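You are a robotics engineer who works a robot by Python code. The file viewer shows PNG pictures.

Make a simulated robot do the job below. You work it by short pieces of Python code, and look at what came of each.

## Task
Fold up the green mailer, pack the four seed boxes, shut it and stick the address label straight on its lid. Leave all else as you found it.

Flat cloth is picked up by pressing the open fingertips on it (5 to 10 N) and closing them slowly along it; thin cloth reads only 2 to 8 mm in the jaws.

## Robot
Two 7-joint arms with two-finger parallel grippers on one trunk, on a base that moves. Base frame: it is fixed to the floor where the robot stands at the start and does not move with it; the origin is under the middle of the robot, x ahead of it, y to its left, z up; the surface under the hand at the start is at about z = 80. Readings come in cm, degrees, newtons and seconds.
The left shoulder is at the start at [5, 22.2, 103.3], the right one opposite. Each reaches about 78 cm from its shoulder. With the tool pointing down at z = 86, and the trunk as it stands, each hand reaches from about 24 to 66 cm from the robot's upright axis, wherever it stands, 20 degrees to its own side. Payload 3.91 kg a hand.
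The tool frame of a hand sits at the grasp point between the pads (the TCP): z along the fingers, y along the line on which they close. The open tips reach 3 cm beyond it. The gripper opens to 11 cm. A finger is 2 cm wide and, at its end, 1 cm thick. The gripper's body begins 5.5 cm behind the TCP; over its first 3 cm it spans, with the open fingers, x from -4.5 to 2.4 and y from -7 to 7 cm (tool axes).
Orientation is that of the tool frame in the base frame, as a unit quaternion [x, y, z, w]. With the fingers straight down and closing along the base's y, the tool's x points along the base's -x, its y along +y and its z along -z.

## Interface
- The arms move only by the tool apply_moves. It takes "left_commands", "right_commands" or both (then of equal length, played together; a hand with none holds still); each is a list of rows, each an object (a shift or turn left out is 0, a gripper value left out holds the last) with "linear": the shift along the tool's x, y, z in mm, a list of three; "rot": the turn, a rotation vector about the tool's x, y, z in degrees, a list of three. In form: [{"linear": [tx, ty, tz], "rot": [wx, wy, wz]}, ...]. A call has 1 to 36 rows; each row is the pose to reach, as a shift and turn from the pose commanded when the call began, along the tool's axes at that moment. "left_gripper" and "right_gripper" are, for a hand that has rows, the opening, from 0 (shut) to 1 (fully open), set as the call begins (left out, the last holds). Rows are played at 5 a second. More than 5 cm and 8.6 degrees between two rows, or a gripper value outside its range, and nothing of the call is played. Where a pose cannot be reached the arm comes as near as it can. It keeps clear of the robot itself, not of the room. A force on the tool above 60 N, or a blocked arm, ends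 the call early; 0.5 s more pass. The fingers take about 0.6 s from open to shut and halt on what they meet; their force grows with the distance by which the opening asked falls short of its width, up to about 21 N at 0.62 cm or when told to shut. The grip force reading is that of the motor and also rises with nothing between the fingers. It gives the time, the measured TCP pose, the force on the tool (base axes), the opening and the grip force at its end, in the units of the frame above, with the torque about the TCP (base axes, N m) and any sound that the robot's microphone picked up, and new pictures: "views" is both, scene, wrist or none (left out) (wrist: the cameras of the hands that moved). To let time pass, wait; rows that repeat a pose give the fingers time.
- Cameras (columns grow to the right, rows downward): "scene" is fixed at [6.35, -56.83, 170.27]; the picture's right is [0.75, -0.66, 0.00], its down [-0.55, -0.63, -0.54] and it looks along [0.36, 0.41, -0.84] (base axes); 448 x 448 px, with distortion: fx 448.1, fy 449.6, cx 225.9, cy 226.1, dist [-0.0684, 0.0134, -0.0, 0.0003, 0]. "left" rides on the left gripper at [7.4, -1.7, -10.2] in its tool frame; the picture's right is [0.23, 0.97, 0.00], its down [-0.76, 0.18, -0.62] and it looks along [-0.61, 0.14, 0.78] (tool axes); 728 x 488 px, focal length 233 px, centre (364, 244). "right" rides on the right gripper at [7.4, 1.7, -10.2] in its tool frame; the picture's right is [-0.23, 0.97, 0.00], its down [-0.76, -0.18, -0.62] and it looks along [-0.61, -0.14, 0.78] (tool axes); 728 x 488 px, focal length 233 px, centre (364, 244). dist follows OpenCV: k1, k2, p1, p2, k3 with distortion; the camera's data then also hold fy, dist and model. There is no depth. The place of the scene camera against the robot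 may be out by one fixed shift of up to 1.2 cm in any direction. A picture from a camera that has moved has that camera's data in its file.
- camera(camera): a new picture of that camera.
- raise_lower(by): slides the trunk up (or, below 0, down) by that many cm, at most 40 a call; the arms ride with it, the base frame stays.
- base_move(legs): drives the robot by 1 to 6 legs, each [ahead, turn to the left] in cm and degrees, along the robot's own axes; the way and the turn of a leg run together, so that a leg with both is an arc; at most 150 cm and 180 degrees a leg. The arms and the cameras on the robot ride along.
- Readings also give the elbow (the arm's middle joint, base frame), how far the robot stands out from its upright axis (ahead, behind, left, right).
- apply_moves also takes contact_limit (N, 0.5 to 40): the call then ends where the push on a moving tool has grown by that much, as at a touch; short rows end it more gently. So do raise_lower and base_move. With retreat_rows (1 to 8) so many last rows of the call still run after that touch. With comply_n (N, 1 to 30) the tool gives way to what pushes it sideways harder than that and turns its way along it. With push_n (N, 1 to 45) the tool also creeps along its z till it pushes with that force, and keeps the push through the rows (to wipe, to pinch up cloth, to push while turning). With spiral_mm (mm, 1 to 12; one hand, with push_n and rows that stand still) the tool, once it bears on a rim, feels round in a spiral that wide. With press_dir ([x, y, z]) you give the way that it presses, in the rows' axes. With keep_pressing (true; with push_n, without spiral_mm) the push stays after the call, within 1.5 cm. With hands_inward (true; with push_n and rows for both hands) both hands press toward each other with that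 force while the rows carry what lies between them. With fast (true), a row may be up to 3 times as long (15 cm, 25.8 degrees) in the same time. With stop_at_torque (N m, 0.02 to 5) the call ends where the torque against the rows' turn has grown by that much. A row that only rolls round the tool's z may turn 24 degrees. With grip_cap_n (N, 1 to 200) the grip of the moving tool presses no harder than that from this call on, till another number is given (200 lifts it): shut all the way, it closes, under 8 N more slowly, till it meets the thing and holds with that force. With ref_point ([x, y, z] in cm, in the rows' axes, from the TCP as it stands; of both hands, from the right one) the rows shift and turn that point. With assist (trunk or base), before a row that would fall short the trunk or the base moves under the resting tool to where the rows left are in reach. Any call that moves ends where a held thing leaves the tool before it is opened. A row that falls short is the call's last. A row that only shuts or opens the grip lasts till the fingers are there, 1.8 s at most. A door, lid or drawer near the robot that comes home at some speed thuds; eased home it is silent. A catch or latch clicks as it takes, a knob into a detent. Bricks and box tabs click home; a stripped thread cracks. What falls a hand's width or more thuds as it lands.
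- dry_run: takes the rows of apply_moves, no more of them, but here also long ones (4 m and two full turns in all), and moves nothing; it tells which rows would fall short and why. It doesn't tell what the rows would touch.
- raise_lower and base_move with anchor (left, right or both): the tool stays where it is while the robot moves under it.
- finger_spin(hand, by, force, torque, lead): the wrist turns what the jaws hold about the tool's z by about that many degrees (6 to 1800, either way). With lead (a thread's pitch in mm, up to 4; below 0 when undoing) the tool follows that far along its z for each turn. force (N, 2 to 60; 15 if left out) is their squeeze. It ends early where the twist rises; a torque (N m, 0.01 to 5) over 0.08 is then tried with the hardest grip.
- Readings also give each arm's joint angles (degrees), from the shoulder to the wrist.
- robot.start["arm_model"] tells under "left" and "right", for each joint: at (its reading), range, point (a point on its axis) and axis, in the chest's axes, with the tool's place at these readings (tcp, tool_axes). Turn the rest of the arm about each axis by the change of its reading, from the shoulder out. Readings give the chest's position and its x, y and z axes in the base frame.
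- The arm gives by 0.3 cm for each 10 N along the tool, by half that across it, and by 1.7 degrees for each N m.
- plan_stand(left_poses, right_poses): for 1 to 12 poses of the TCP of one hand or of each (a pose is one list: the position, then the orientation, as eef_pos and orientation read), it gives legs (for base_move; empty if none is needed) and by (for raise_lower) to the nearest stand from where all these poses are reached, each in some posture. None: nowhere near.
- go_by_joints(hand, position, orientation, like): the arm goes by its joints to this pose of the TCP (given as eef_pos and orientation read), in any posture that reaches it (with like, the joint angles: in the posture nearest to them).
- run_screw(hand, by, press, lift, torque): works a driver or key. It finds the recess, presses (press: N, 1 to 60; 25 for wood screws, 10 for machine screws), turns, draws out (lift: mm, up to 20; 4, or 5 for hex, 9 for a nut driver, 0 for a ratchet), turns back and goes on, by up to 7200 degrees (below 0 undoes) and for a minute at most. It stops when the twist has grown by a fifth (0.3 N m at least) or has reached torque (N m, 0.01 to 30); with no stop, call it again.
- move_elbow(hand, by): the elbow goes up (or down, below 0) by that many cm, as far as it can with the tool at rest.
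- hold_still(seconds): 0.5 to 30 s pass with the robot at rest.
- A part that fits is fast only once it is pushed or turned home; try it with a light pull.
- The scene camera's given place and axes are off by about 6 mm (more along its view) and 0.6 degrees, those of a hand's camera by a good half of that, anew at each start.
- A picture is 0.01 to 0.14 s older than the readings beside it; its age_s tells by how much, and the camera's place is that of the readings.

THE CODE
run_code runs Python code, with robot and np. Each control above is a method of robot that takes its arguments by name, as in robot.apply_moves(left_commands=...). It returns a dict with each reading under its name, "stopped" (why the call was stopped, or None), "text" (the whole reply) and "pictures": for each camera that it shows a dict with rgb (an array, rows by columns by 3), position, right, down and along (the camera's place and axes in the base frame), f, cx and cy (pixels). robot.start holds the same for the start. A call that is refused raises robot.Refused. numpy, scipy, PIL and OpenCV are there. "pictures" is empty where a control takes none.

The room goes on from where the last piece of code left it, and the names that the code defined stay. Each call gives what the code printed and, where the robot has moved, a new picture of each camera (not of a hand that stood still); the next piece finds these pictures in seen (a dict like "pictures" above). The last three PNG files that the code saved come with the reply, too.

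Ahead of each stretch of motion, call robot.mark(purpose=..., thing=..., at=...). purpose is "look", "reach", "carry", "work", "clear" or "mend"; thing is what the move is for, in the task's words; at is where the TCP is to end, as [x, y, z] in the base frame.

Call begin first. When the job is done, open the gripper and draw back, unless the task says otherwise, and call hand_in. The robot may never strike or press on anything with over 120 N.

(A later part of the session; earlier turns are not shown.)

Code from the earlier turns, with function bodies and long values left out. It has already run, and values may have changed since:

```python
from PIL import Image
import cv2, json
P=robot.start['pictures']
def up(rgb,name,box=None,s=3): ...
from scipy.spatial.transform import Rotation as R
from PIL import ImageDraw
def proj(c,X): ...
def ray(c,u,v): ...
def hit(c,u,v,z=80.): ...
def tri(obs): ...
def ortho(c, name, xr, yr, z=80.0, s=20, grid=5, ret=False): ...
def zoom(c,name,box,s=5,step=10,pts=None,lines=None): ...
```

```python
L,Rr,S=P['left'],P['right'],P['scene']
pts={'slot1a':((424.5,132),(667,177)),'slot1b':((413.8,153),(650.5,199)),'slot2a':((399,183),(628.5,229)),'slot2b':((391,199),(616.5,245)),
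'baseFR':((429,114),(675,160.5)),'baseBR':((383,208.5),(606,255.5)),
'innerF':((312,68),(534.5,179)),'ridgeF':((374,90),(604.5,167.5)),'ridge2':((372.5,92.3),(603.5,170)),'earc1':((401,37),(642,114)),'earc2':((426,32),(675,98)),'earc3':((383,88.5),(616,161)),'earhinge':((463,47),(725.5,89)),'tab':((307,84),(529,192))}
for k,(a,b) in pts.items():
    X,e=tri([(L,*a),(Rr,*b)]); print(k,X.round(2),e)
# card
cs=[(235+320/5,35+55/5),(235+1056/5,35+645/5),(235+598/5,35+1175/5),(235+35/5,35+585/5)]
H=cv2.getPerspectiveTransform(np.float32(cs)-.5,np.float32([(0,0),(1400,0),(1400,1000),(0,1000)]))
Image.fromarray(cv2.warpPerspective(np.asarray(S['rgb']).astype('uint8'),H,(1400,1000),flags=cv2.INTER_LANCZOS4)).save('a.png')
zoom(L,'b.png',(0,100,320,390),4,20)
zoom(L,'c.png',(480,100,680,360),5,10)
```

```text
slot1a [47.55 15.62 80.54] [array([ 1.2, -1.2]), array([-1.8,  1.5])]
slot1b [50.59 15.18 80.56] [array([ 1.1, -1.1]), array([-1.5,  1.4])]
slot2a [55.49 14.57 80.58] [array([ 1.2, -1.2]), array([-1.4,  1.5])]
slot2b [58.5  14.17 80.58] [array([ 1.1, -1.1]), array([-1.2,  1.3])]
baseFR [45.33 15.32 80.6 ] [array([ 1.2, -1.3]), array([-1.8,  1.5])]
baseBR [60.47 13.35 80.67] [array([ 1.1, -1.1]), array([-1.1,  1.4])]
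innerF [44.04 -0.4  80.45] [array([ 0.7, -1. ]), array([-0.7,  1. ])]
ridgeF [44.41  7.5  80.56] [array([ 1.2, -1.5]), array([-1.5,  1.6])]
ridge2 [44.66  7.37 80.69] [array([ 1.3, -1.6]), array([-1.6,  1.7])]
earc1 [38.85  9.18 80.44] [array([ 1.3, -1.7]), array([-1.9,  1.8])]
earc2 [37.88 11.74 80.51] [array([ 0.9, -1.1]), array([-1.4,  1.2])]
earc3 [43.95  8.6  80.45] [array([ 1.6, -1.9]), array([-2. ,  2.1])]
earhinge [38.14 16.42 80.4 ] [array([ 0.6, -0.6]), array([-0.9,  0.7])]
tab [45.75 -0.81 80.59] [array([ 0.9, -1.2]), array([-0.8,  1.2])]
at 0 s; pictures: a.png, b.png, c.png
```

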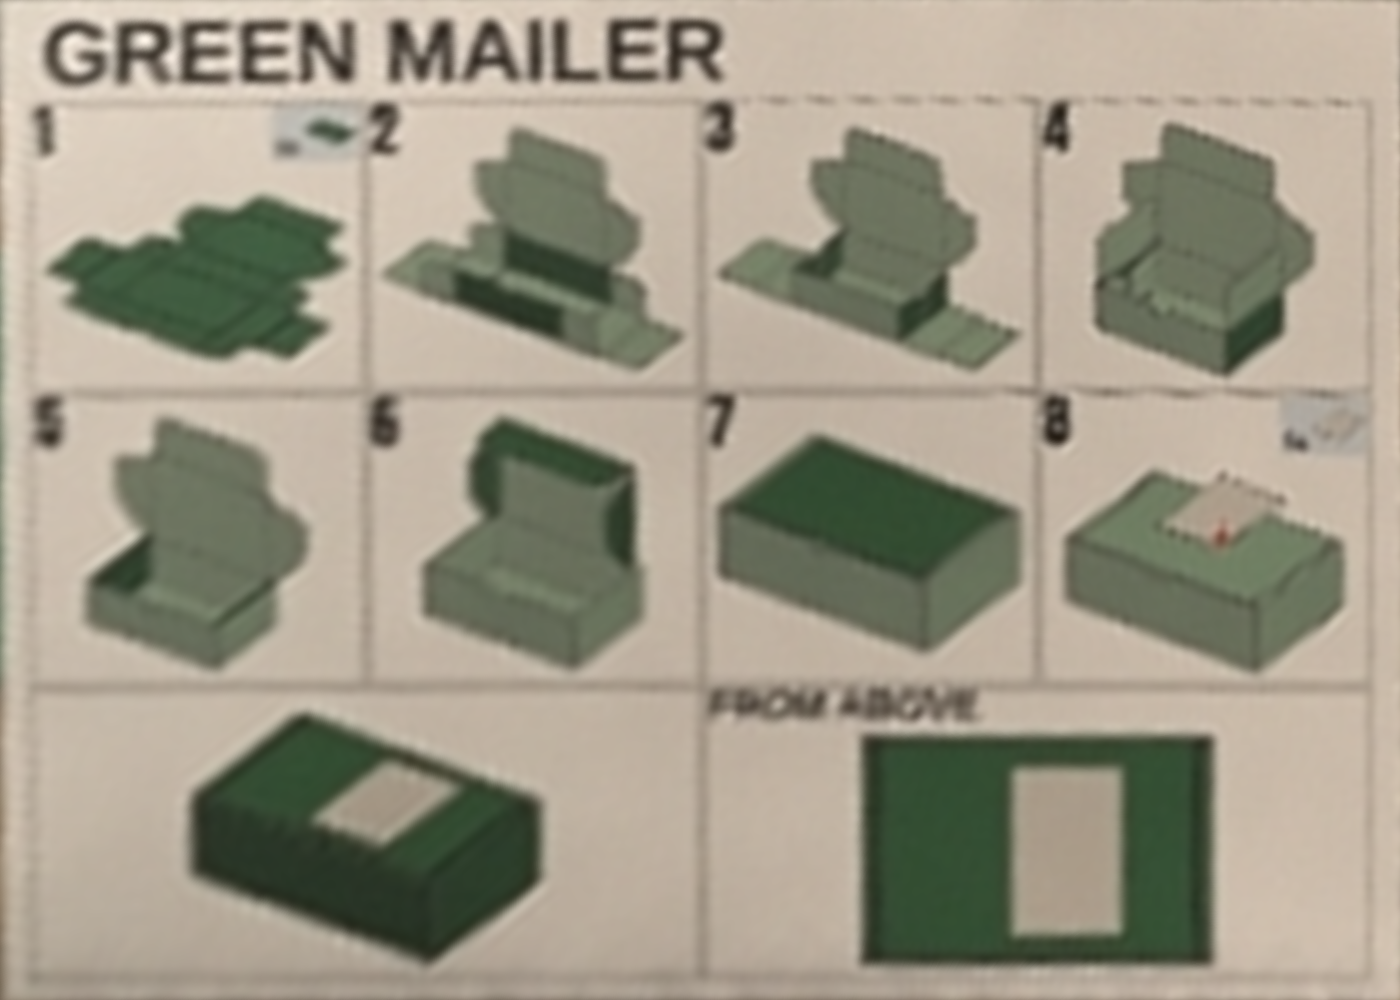

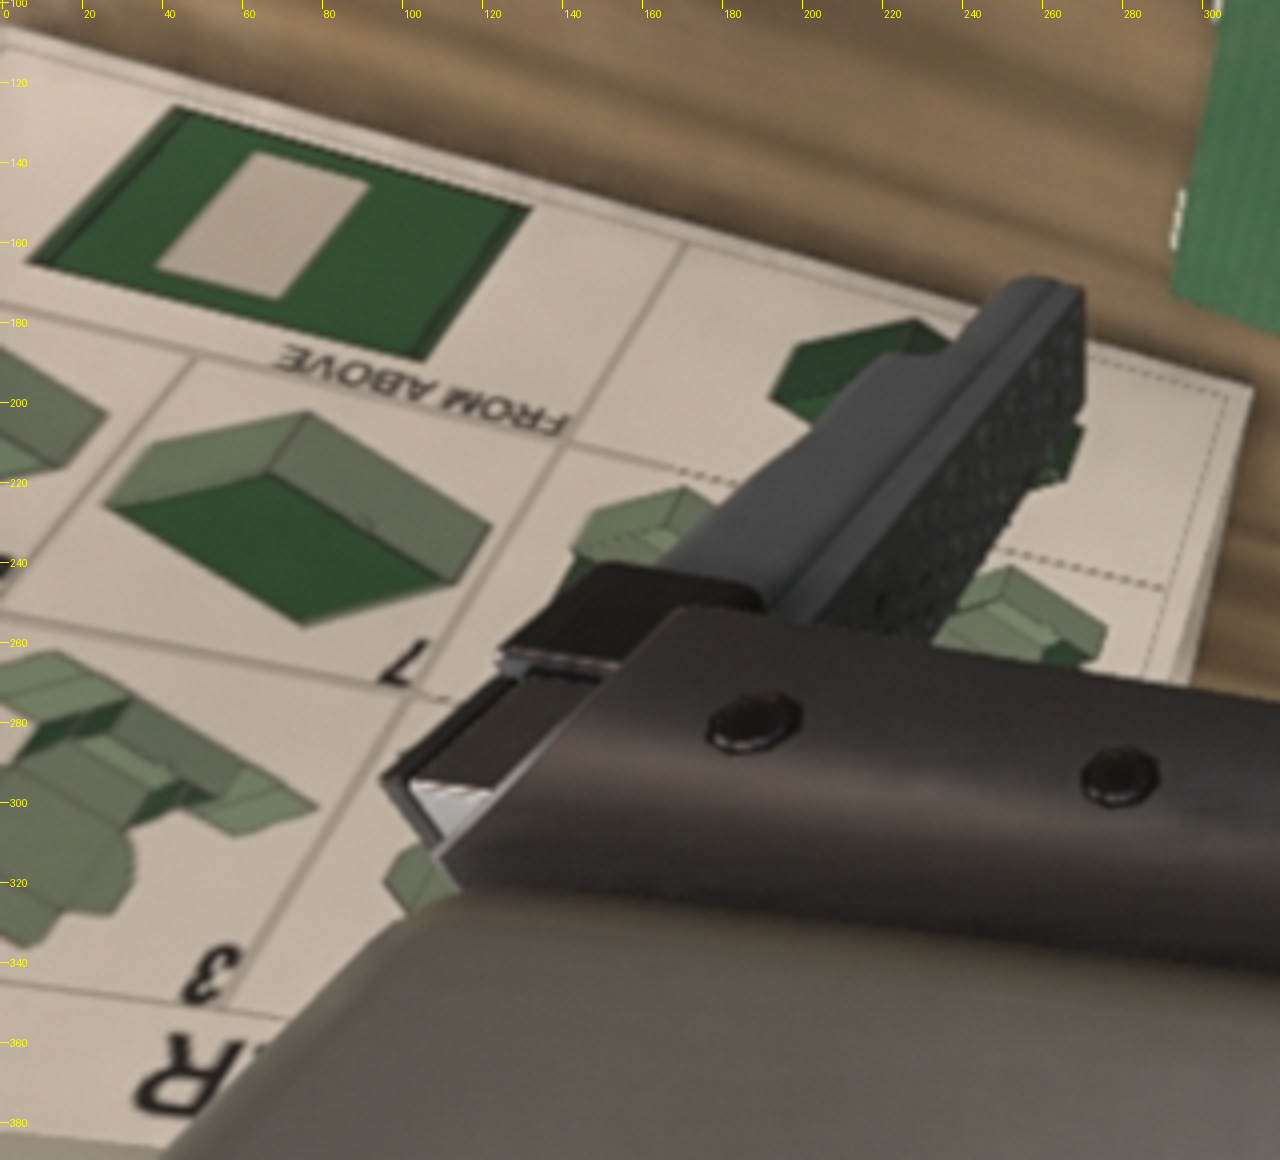

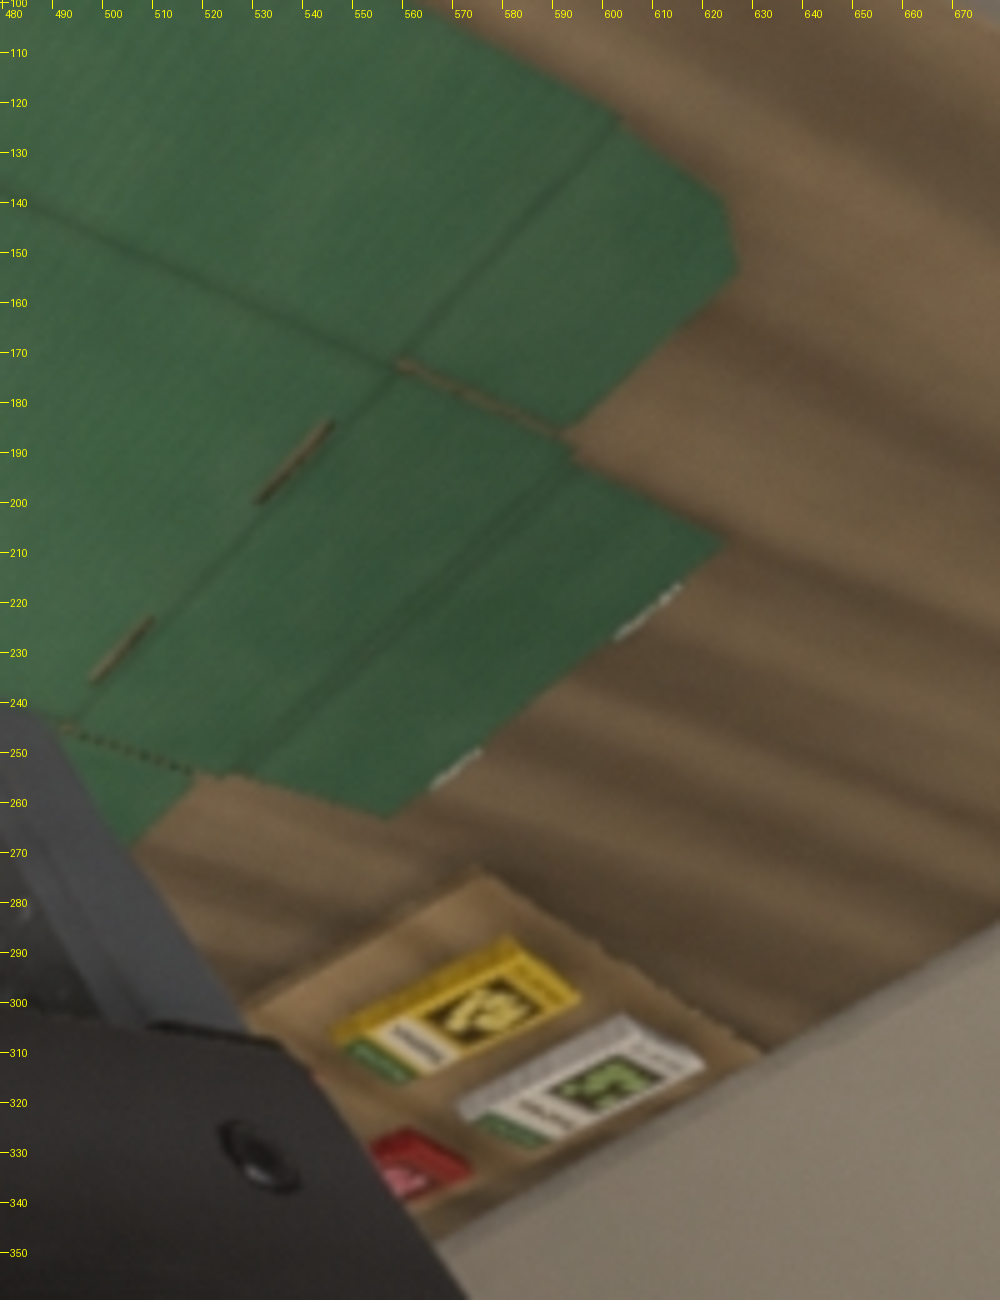

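```python
ortho(L,'a.png',(25,110),(10,110),s=12)
ortho(S,'b.png',(10,130),(-70,100),s=7,grid=10)
for p in [(680,284),(567,348),(728,259)]: print('wall',hit(L,*p).round(1))
for p in [(595,55),(634,0)]: print('floor',hit(L,*p,0).round(1))
for p in [(28,183),(80,160)]: print('floor s',hit(S,*p,0).round(1))
print('wheel',hit(S,118,432,9).round(1), hit(S,110,280,15).round(1))
up(L['rgb'],'c.png',None,2)
q=[0,1,0,0]
print(robot.plan_stand(left_poses=[[54.8,33,84]+q],right_poses=[[54.8,19,84]+q]))
```

```text
wall [64.5 84.6 80. ]
wall [94.9 81.5 80. ]
wall [56.2 86.3 80. ]
floor [20.5 92.   0. ]
floor [ 5.1 92.9  0. ]
floor s [ 23.2 109.2   0. ]
floor s [ 50.3 104.8   0. ]
wheel [ -5.8 -15.9   9. ] [23.2 29.9 15. ]
{'stopped': None, 'text': 'legs: [[0.0, -90.0], [-22.5, 0.0], [0.0, 90.0]]\nby: 0.0', 'legs': [[0.0, -90.0], [-22.5, 0.0], [0.0, 90.0]], 'by': 0.0, 'pictures': {}}
at 0 s; pictures: scene, a.png, b.png, c.png
```

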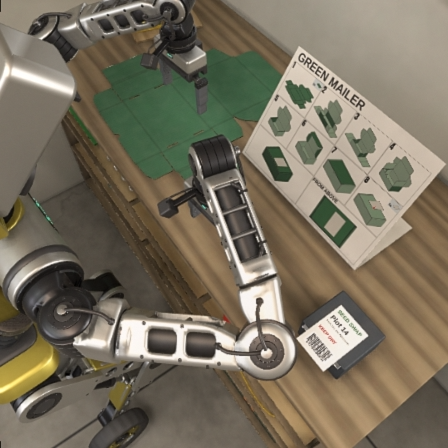

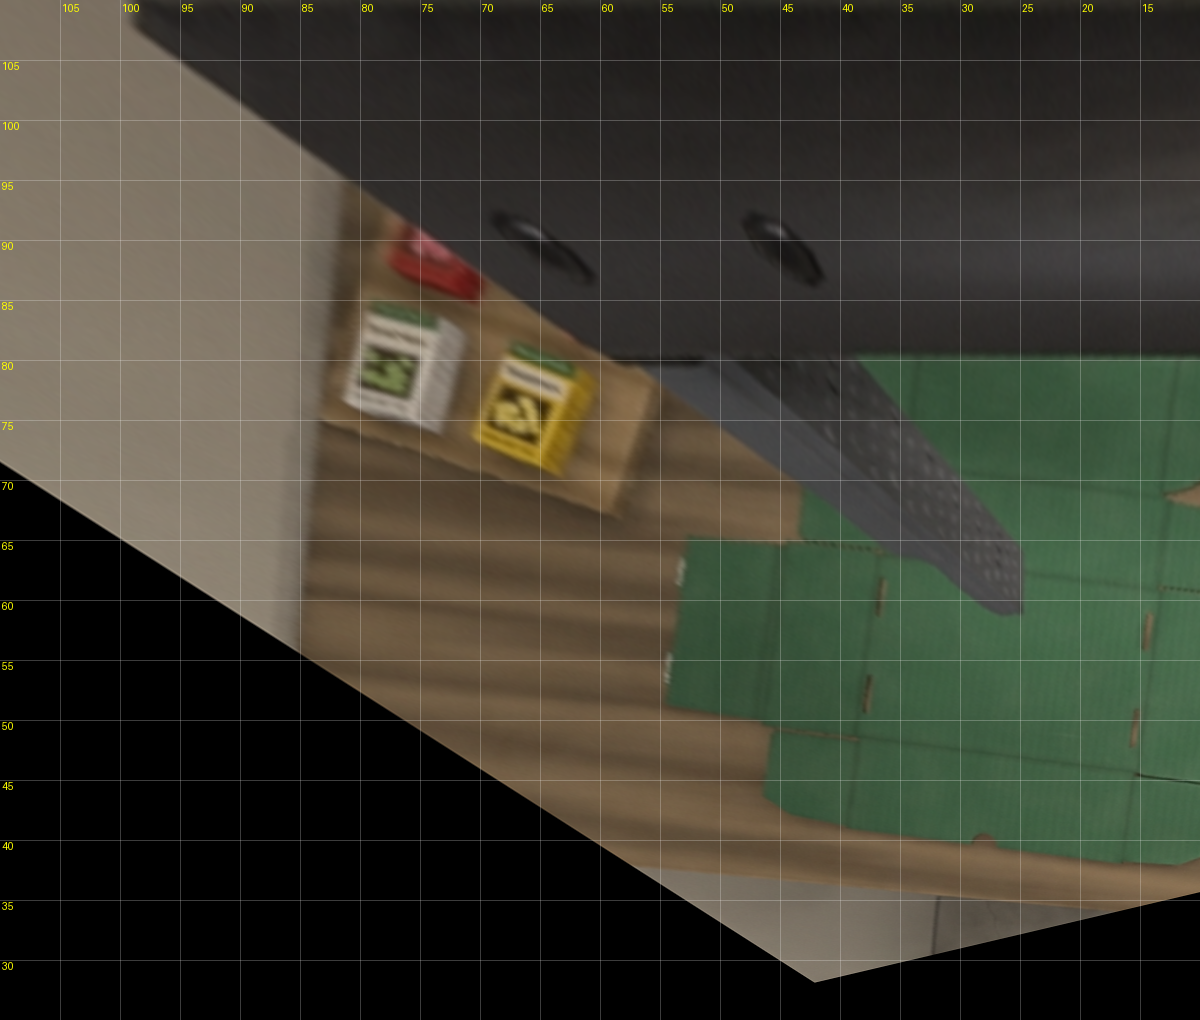

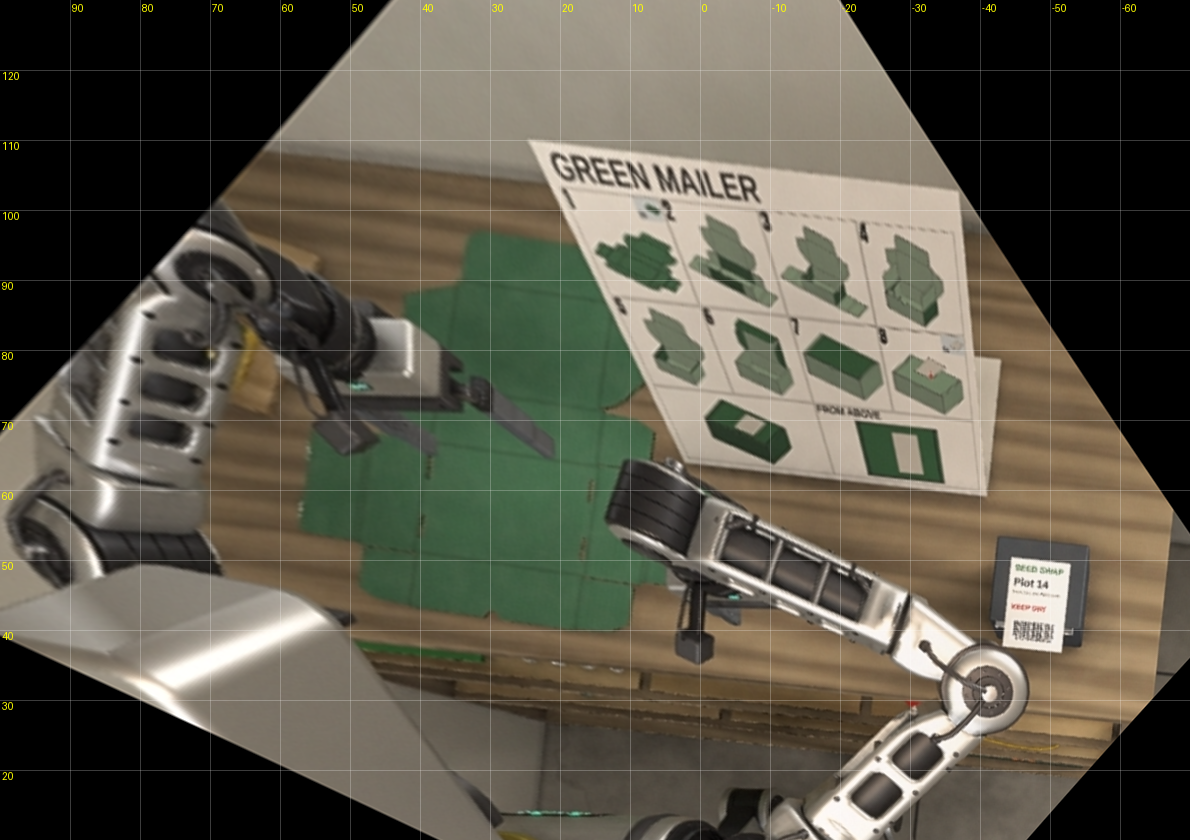

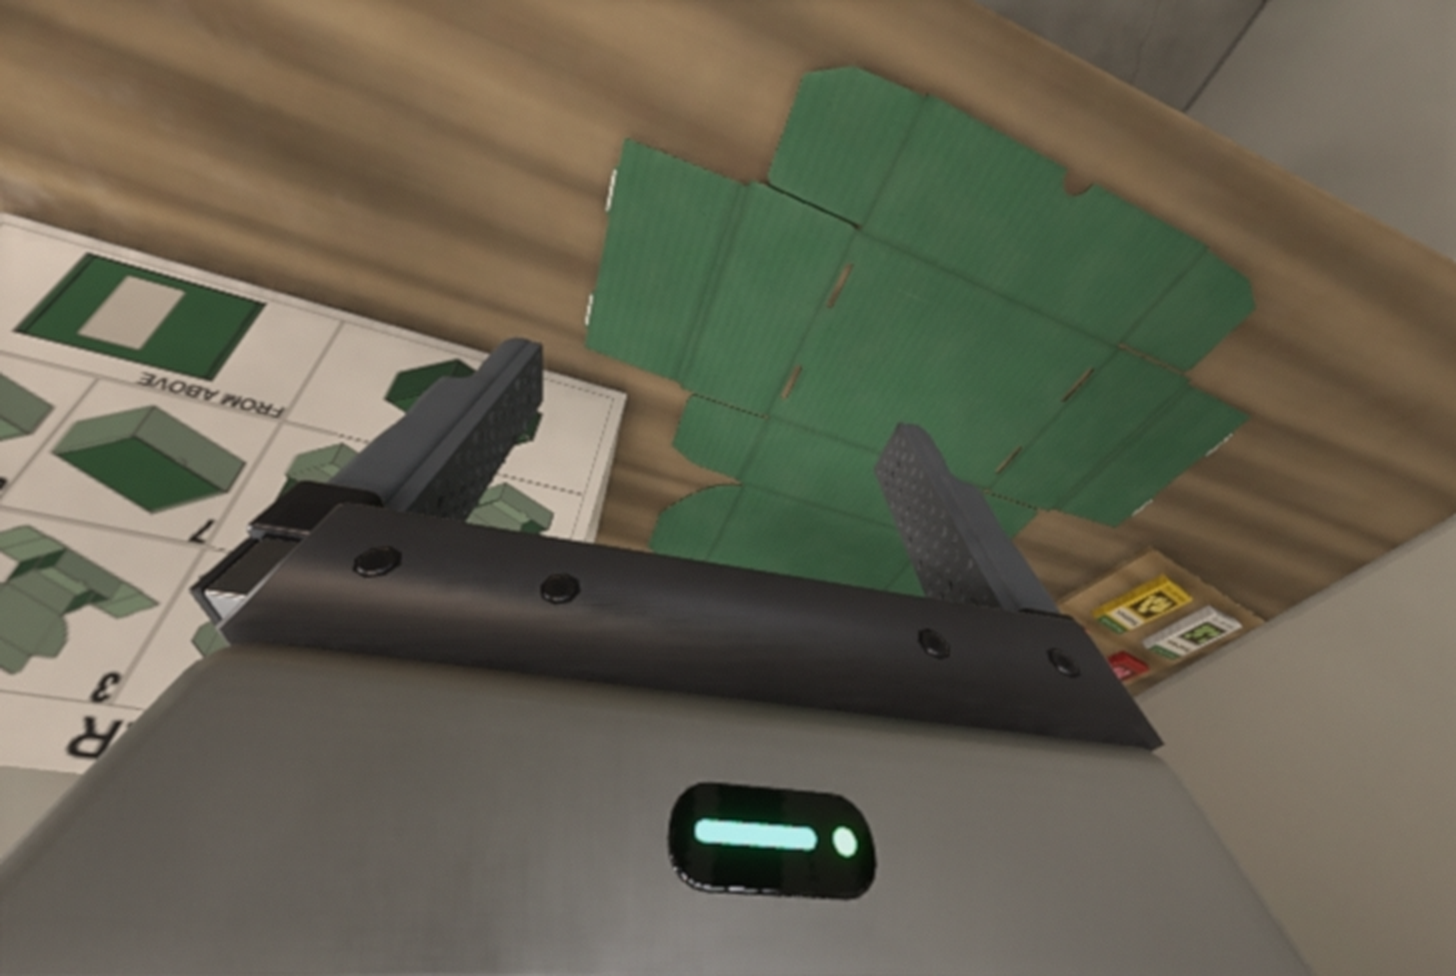

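```python
zoom(S,'a.png',(0,180,200,448),5,20)
for x in (60,66,70,74,78,84):
    r=robot.plan_stand(left_poses=[[x,15,84]+q],right_poses=[[x,-15,84]+q]); print(x,r['text'].replace('\n',' '))
print([m for m in dir(robot) if not m.startswith('_')])
```

```text
60 legs: [] by: 0.0
66 legs: None by: None
70 legs: None by: None
74 legs: None by: None
78 legs: None by: None
84 legs: None by: None
['Refused', 'start']
at 0 s; pictures: scene, a.png
```

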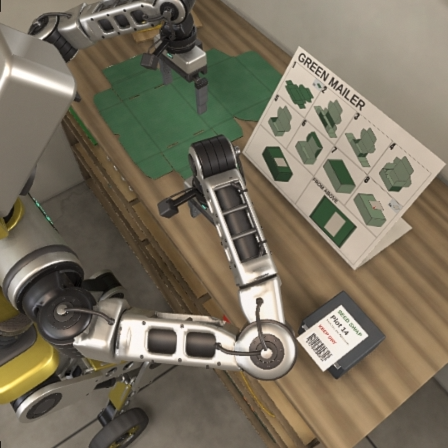

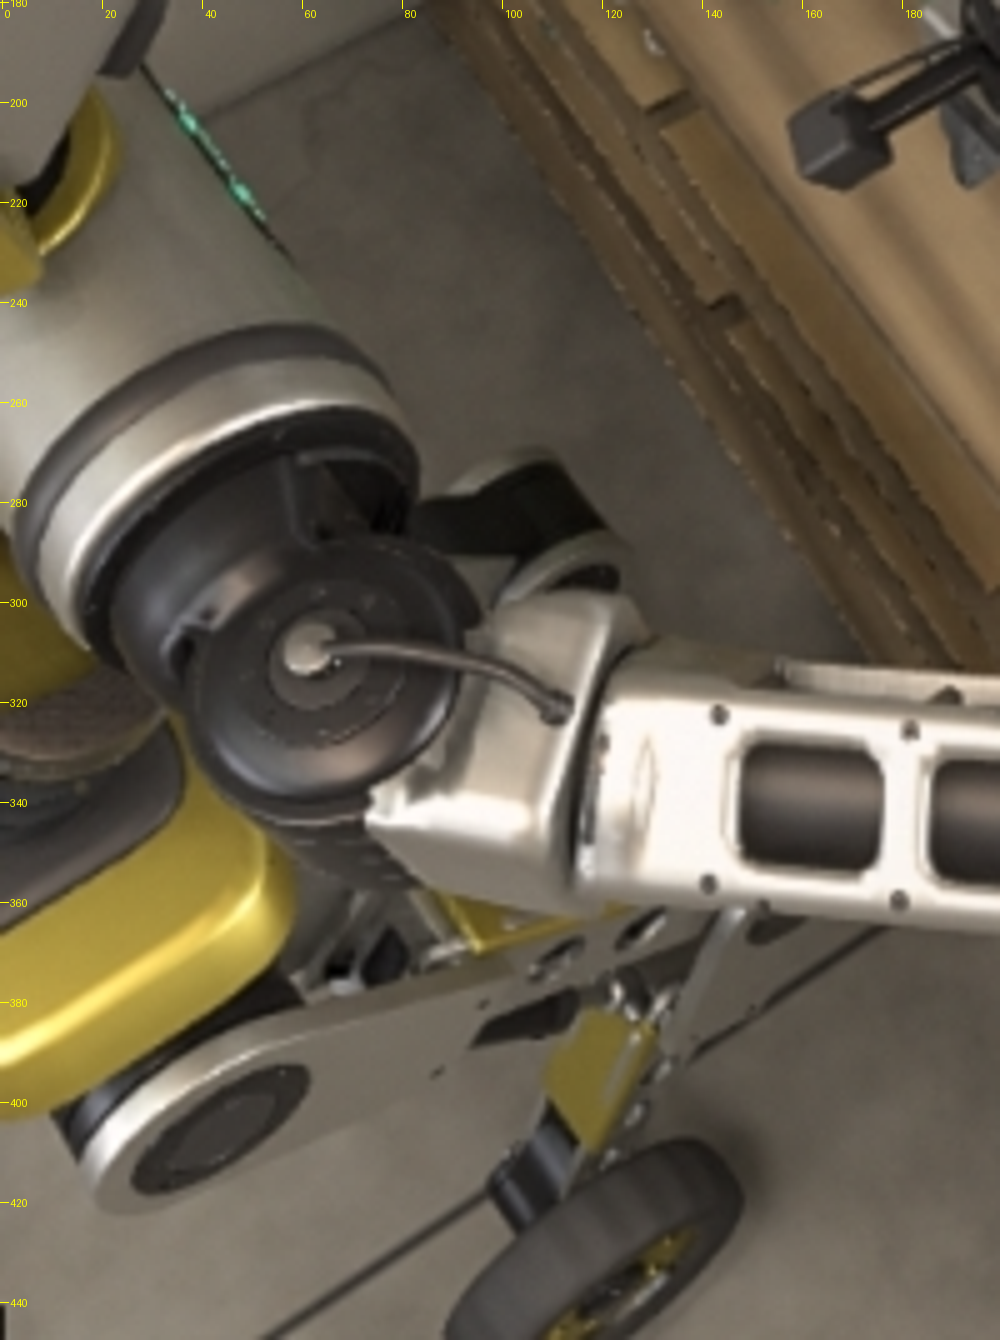

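```python
def show(r,keys=None):
    print('\n'.join(l for l in r['text'].split('\n')))
robot.mark(purpose='reach',thing='green mailer',at=[55,33,113])
r=robot.raise_lower(by=7)
print(r['stopped'],r['stands out'],r['chest position'],r['robot x, y, heading'])
r=robot.base_move(legs=[[0,88],[33,0],[0,-95.5],[4,0]])
show(r); st=r
print({a:b for a,b in r['pictures']['scene'].items() if a!='rgb'})
```

```text
None [53.9, 29.3, 34.7, 51.2] [0.02, -0.0, 110.24] [-0.26, -0.24, 0.1]
clock: 12.1
left_eef_pos: [55.67, 29.36, 112.78]
left_orientation: [0.094, 0.996, 0.0, 0.0]
left_wrist_force: [-0.2, 0.3, -0.8]
left_wrist_torque: [0.0, 0.03, 0.01]
left_gripper_width: 10.99
left_grasp_force: 0.1
left_joint angles: [110.6, 14.7, -80.2, 65.7, -77.1, 111.4, -124.8]
left_elbow: [43.21, 52.93, 120.89]
right_eef_pos: [36.47, 5.06, 105.37]
right_orientation: [0.093, 0.996, 0.0, 0.0]
right_wrist_force: [0.6, -0.2, -0.3]
right_wrist_torque: [-0.02, 0.05, 0.0]
right_gripper_width: 11.0
right_grasp_force: 0.1
right_joint angles: [91.8, 51.2, -61.6, 119.1, 106.5, -115.1, 71.8]
right_elbow: [22.16, -16.58, 111.88]
trunk travel left (down, up): [-34.4, 13.8]
robot x, y, heading: [6.2, 31.56, -10.8]
stands out: [53.9, 29.3, 34.7, 51.2]
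chest position: [6.08, 31.43, 110.17]
chest axes: [[0.9824, -0.1867, -0.0004], [0.1867, 0.9824, 0.0], [0.0004, -0.0001, 1.0]]
{'position': array([  6.35, -56.83, 170.27]), 'right': array([ 0.7505, -0.6609,  0.    ]), 'down': array([-0.5542, -0.6293, -0.5448]), 'along': array([ 0.3601,  0.4089, -0.8386]), 'f': 448.1, 'cx': 225.9, 'cy': 226.1, 'fy': 449.6, 'dist': array([-0.0684,  0.0134, -0.    ,  0.0003,  0.    ]), 'model': 'radial', 'age_s': 0.055}
at 12 s; pictures: scene, right, left
```

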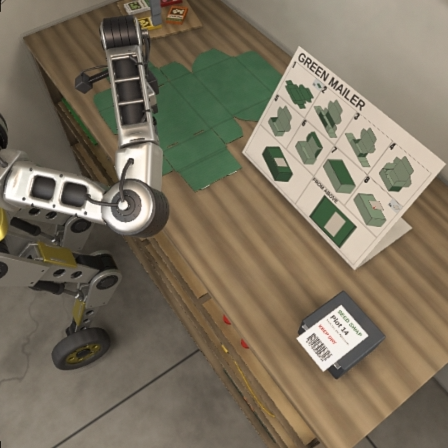

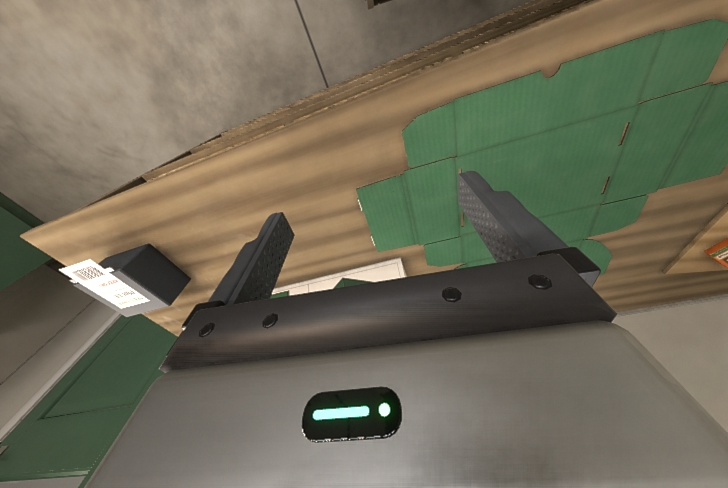

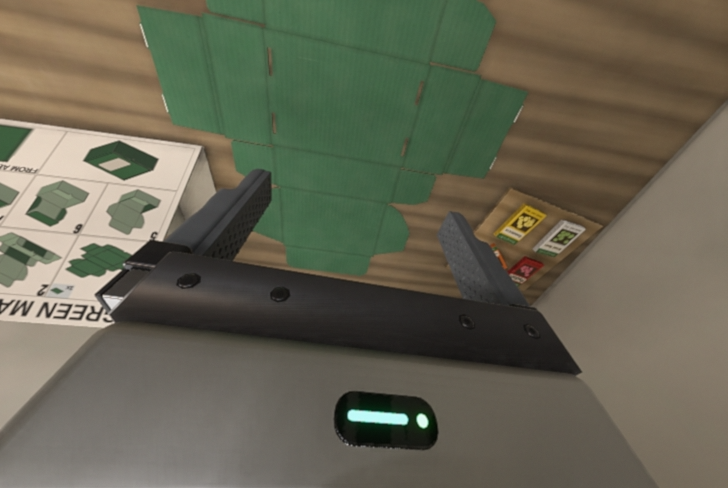

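```python
V0=dict(P); V1=dict(seen)
ortho(V1['left'],'a.png',(34,98),(-6,60),z=80.3,s=20)
ortho(V1['right'],'b.png',(30,80),(-6,60),z=80.3,s=20)
ortho(V1['scene'],'c.png',(30,110),(-6,95),z=80.3,s=13)
```

```text
at 12 s; pictures: a.png, b.png, c.png
```

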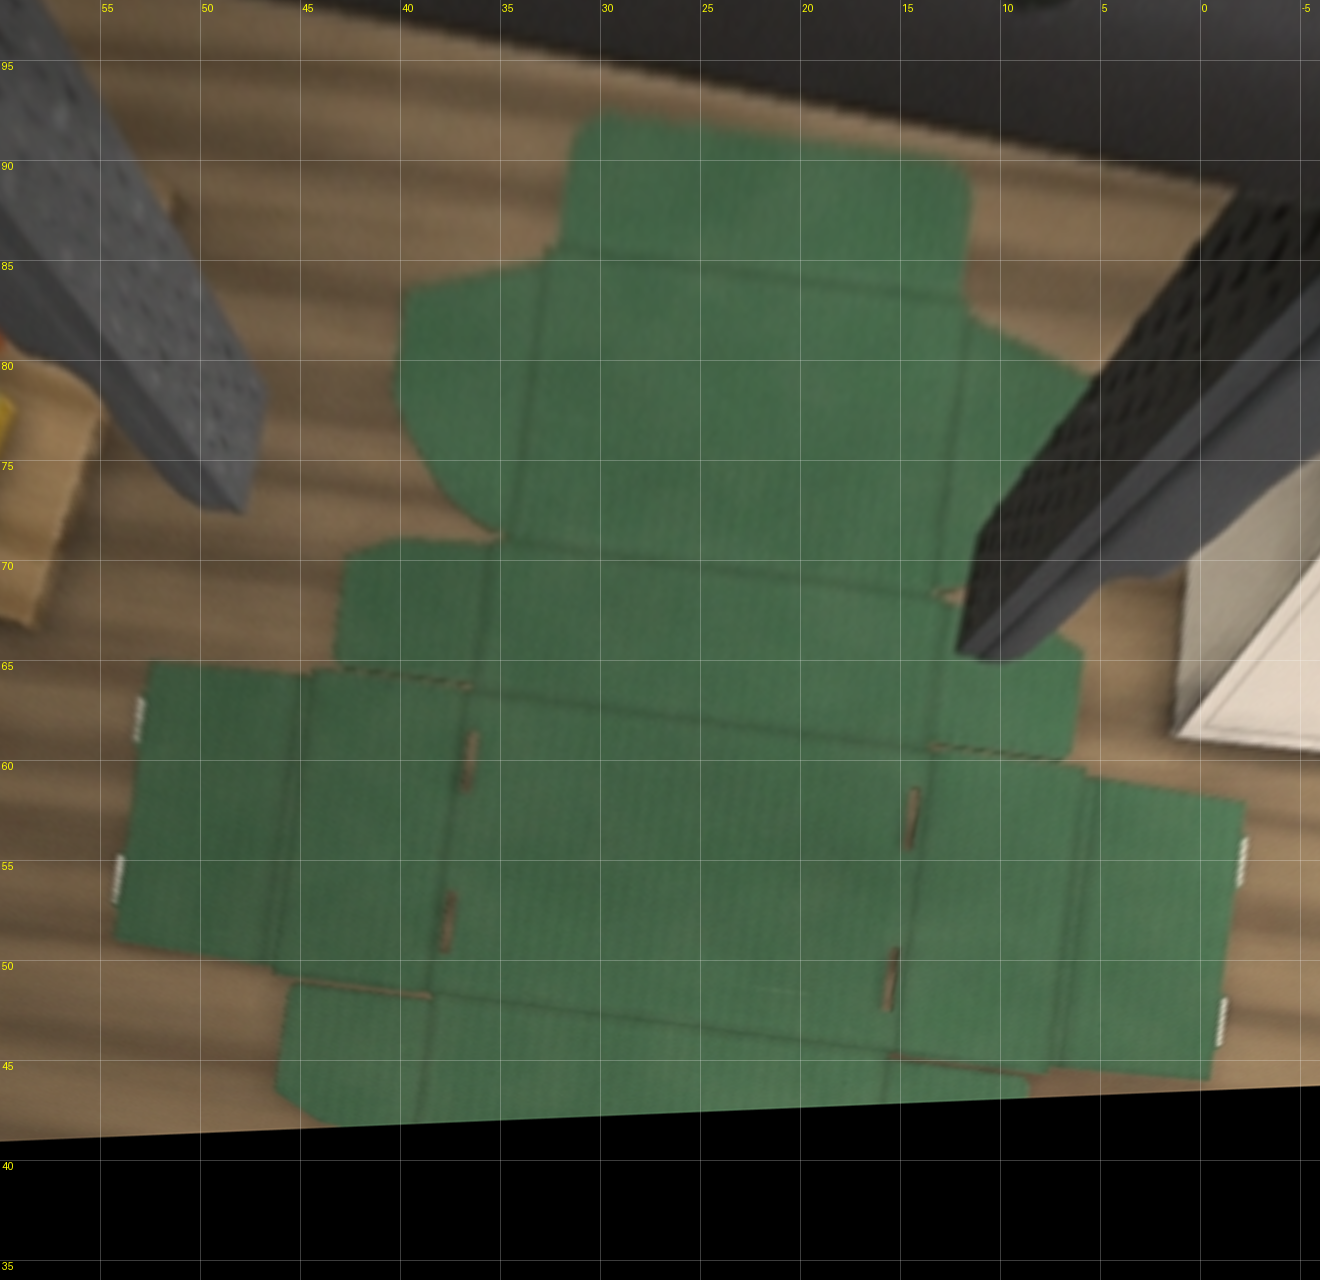

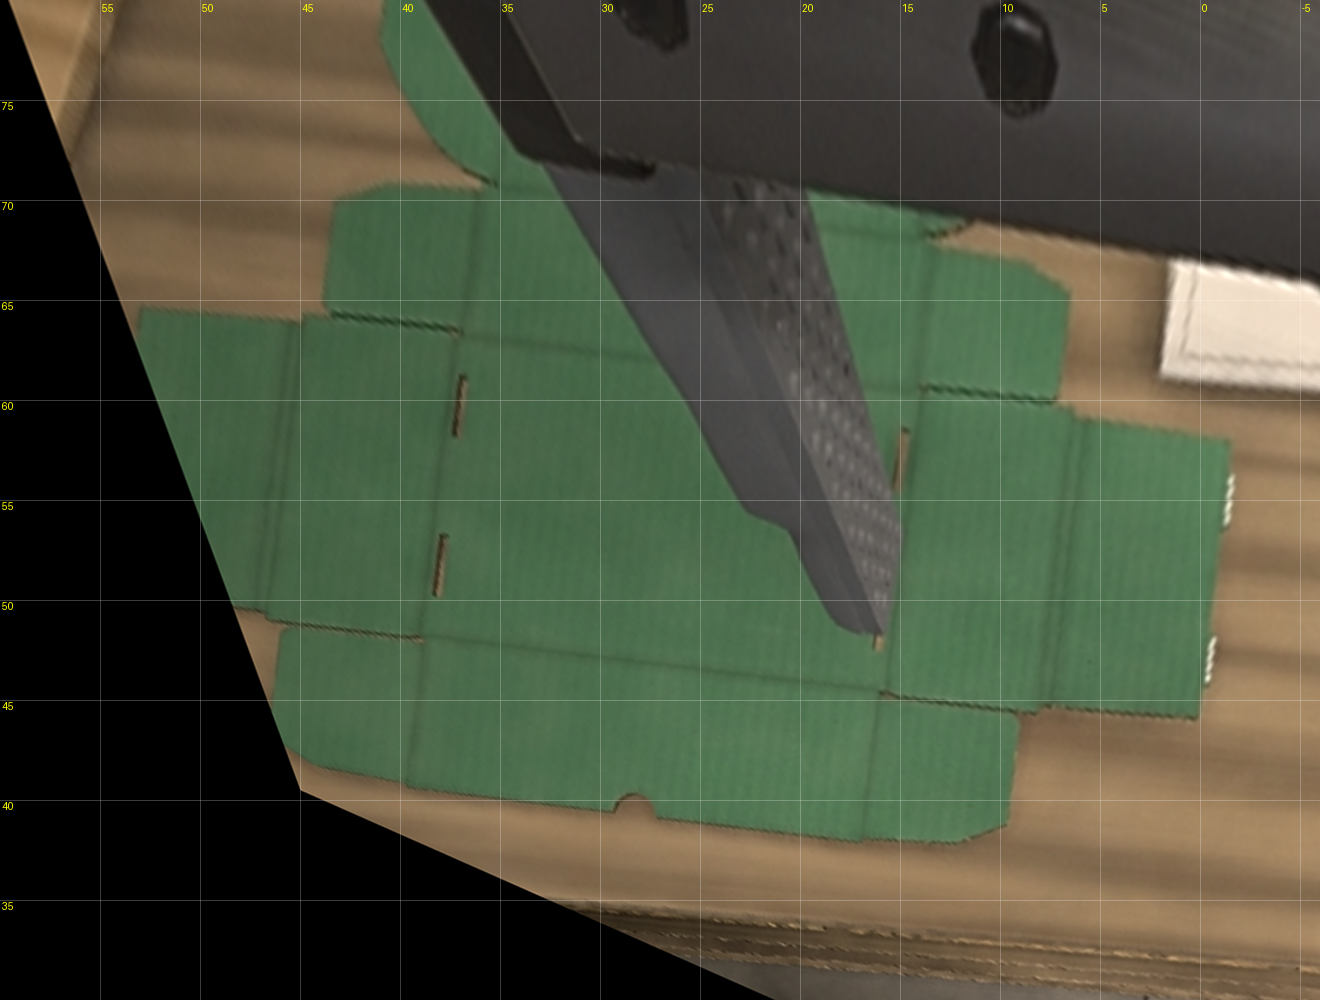

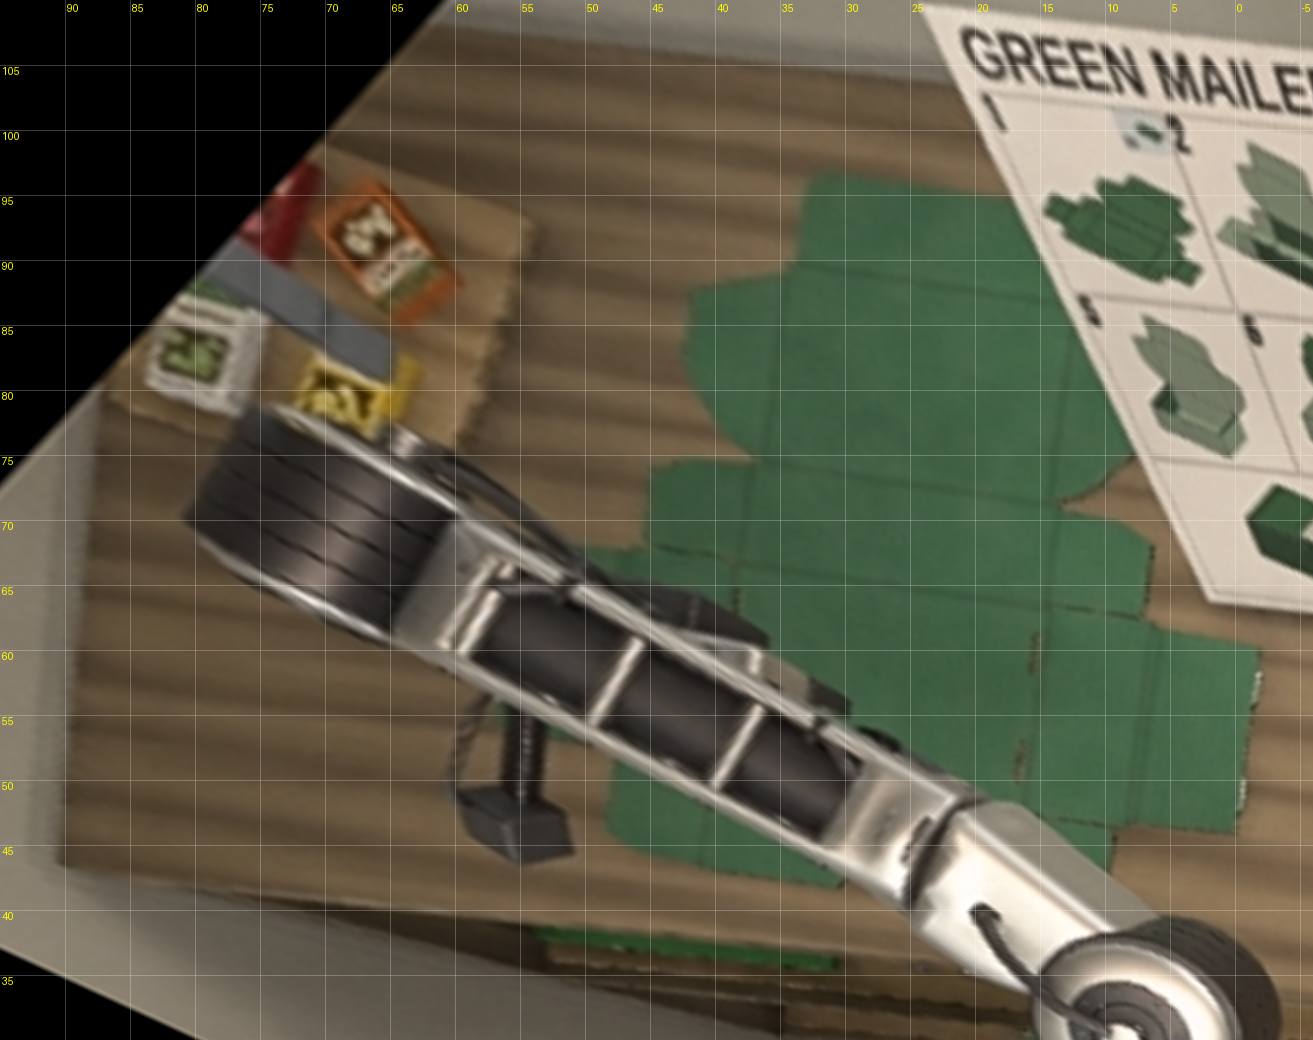

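```python
class Fr:
    def __init__(s,x,y,a,z=80.): s.o=np.array([x,y,z],float); s.a=a; s.R=R.from_euler('z',a,degrees=True).as_matrix()
    def w(s,p): return np.asarray(p,float)@s.R.T+s.o
    def l(s,P): return (np.asarray(P,float)-s.o)@s.R
def orthoF(c,name,F,ur,vr,w=0.3,s=20,grid=2,lines=None):
    us=np.arange(ur[1],ur[0],-1/s); vs=np.arange(vr[1],vr[0],-1/s)
    Vv,U=np.meshgrid(vs,us); uv=proj(c,F.w(np.stack([U,Vv,np.full_like(U,w)],-1))).astype('float32')
    im=Image.fromarray(cv2.remap(np.asarray(c['rgb']).astype('uint8'),uv[...,0],uv[...,1],cv2.INTER_CUBIC)); d=ImageDraw.Draw(im,'RGBA')
    if grid:
        for x in np.arange(np.ceil(ur[0]/grid)*grid,ur[1],grid):
            r=(ur[1]-x)*s; d.line([(0,r),(im.width,r)],fill=(255,255,255,28)); d.text((2,r-5),f'{x:g}',fill=(255,255,0))
        for y in np.arange(np.ceil(vr[0]/grid)*grid,vr[1],grid):
            r=(vr[1]-y)*s; d.line([(r,0),(r,im.height)],fill=(255,255,255,28)); d.text((r-5,2),f'{y:g}',fill=(255,255,0))
    if lines is not None:
        for Ln in lines: d.line([((vr[1]-p[1])*s,(ur[1]-p[0])*s) for p in Ln],fill=(255,0,255,170))
    im.save(name)
orthoF(V1['left'],'a.png',Fr(54.48,26.0,-7.2),(-16,40),(-30,30),s=22)
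orthoF(V1['right'],'b.png',Fr(54.35,26.55,-6.8),(-22,20),(-30,30),s=22)
zoom(V1['right'],'c.png',(430,155,630,330),6,10)
```

```text
at 12 s; pictures: a.png, b.png, c.png
```

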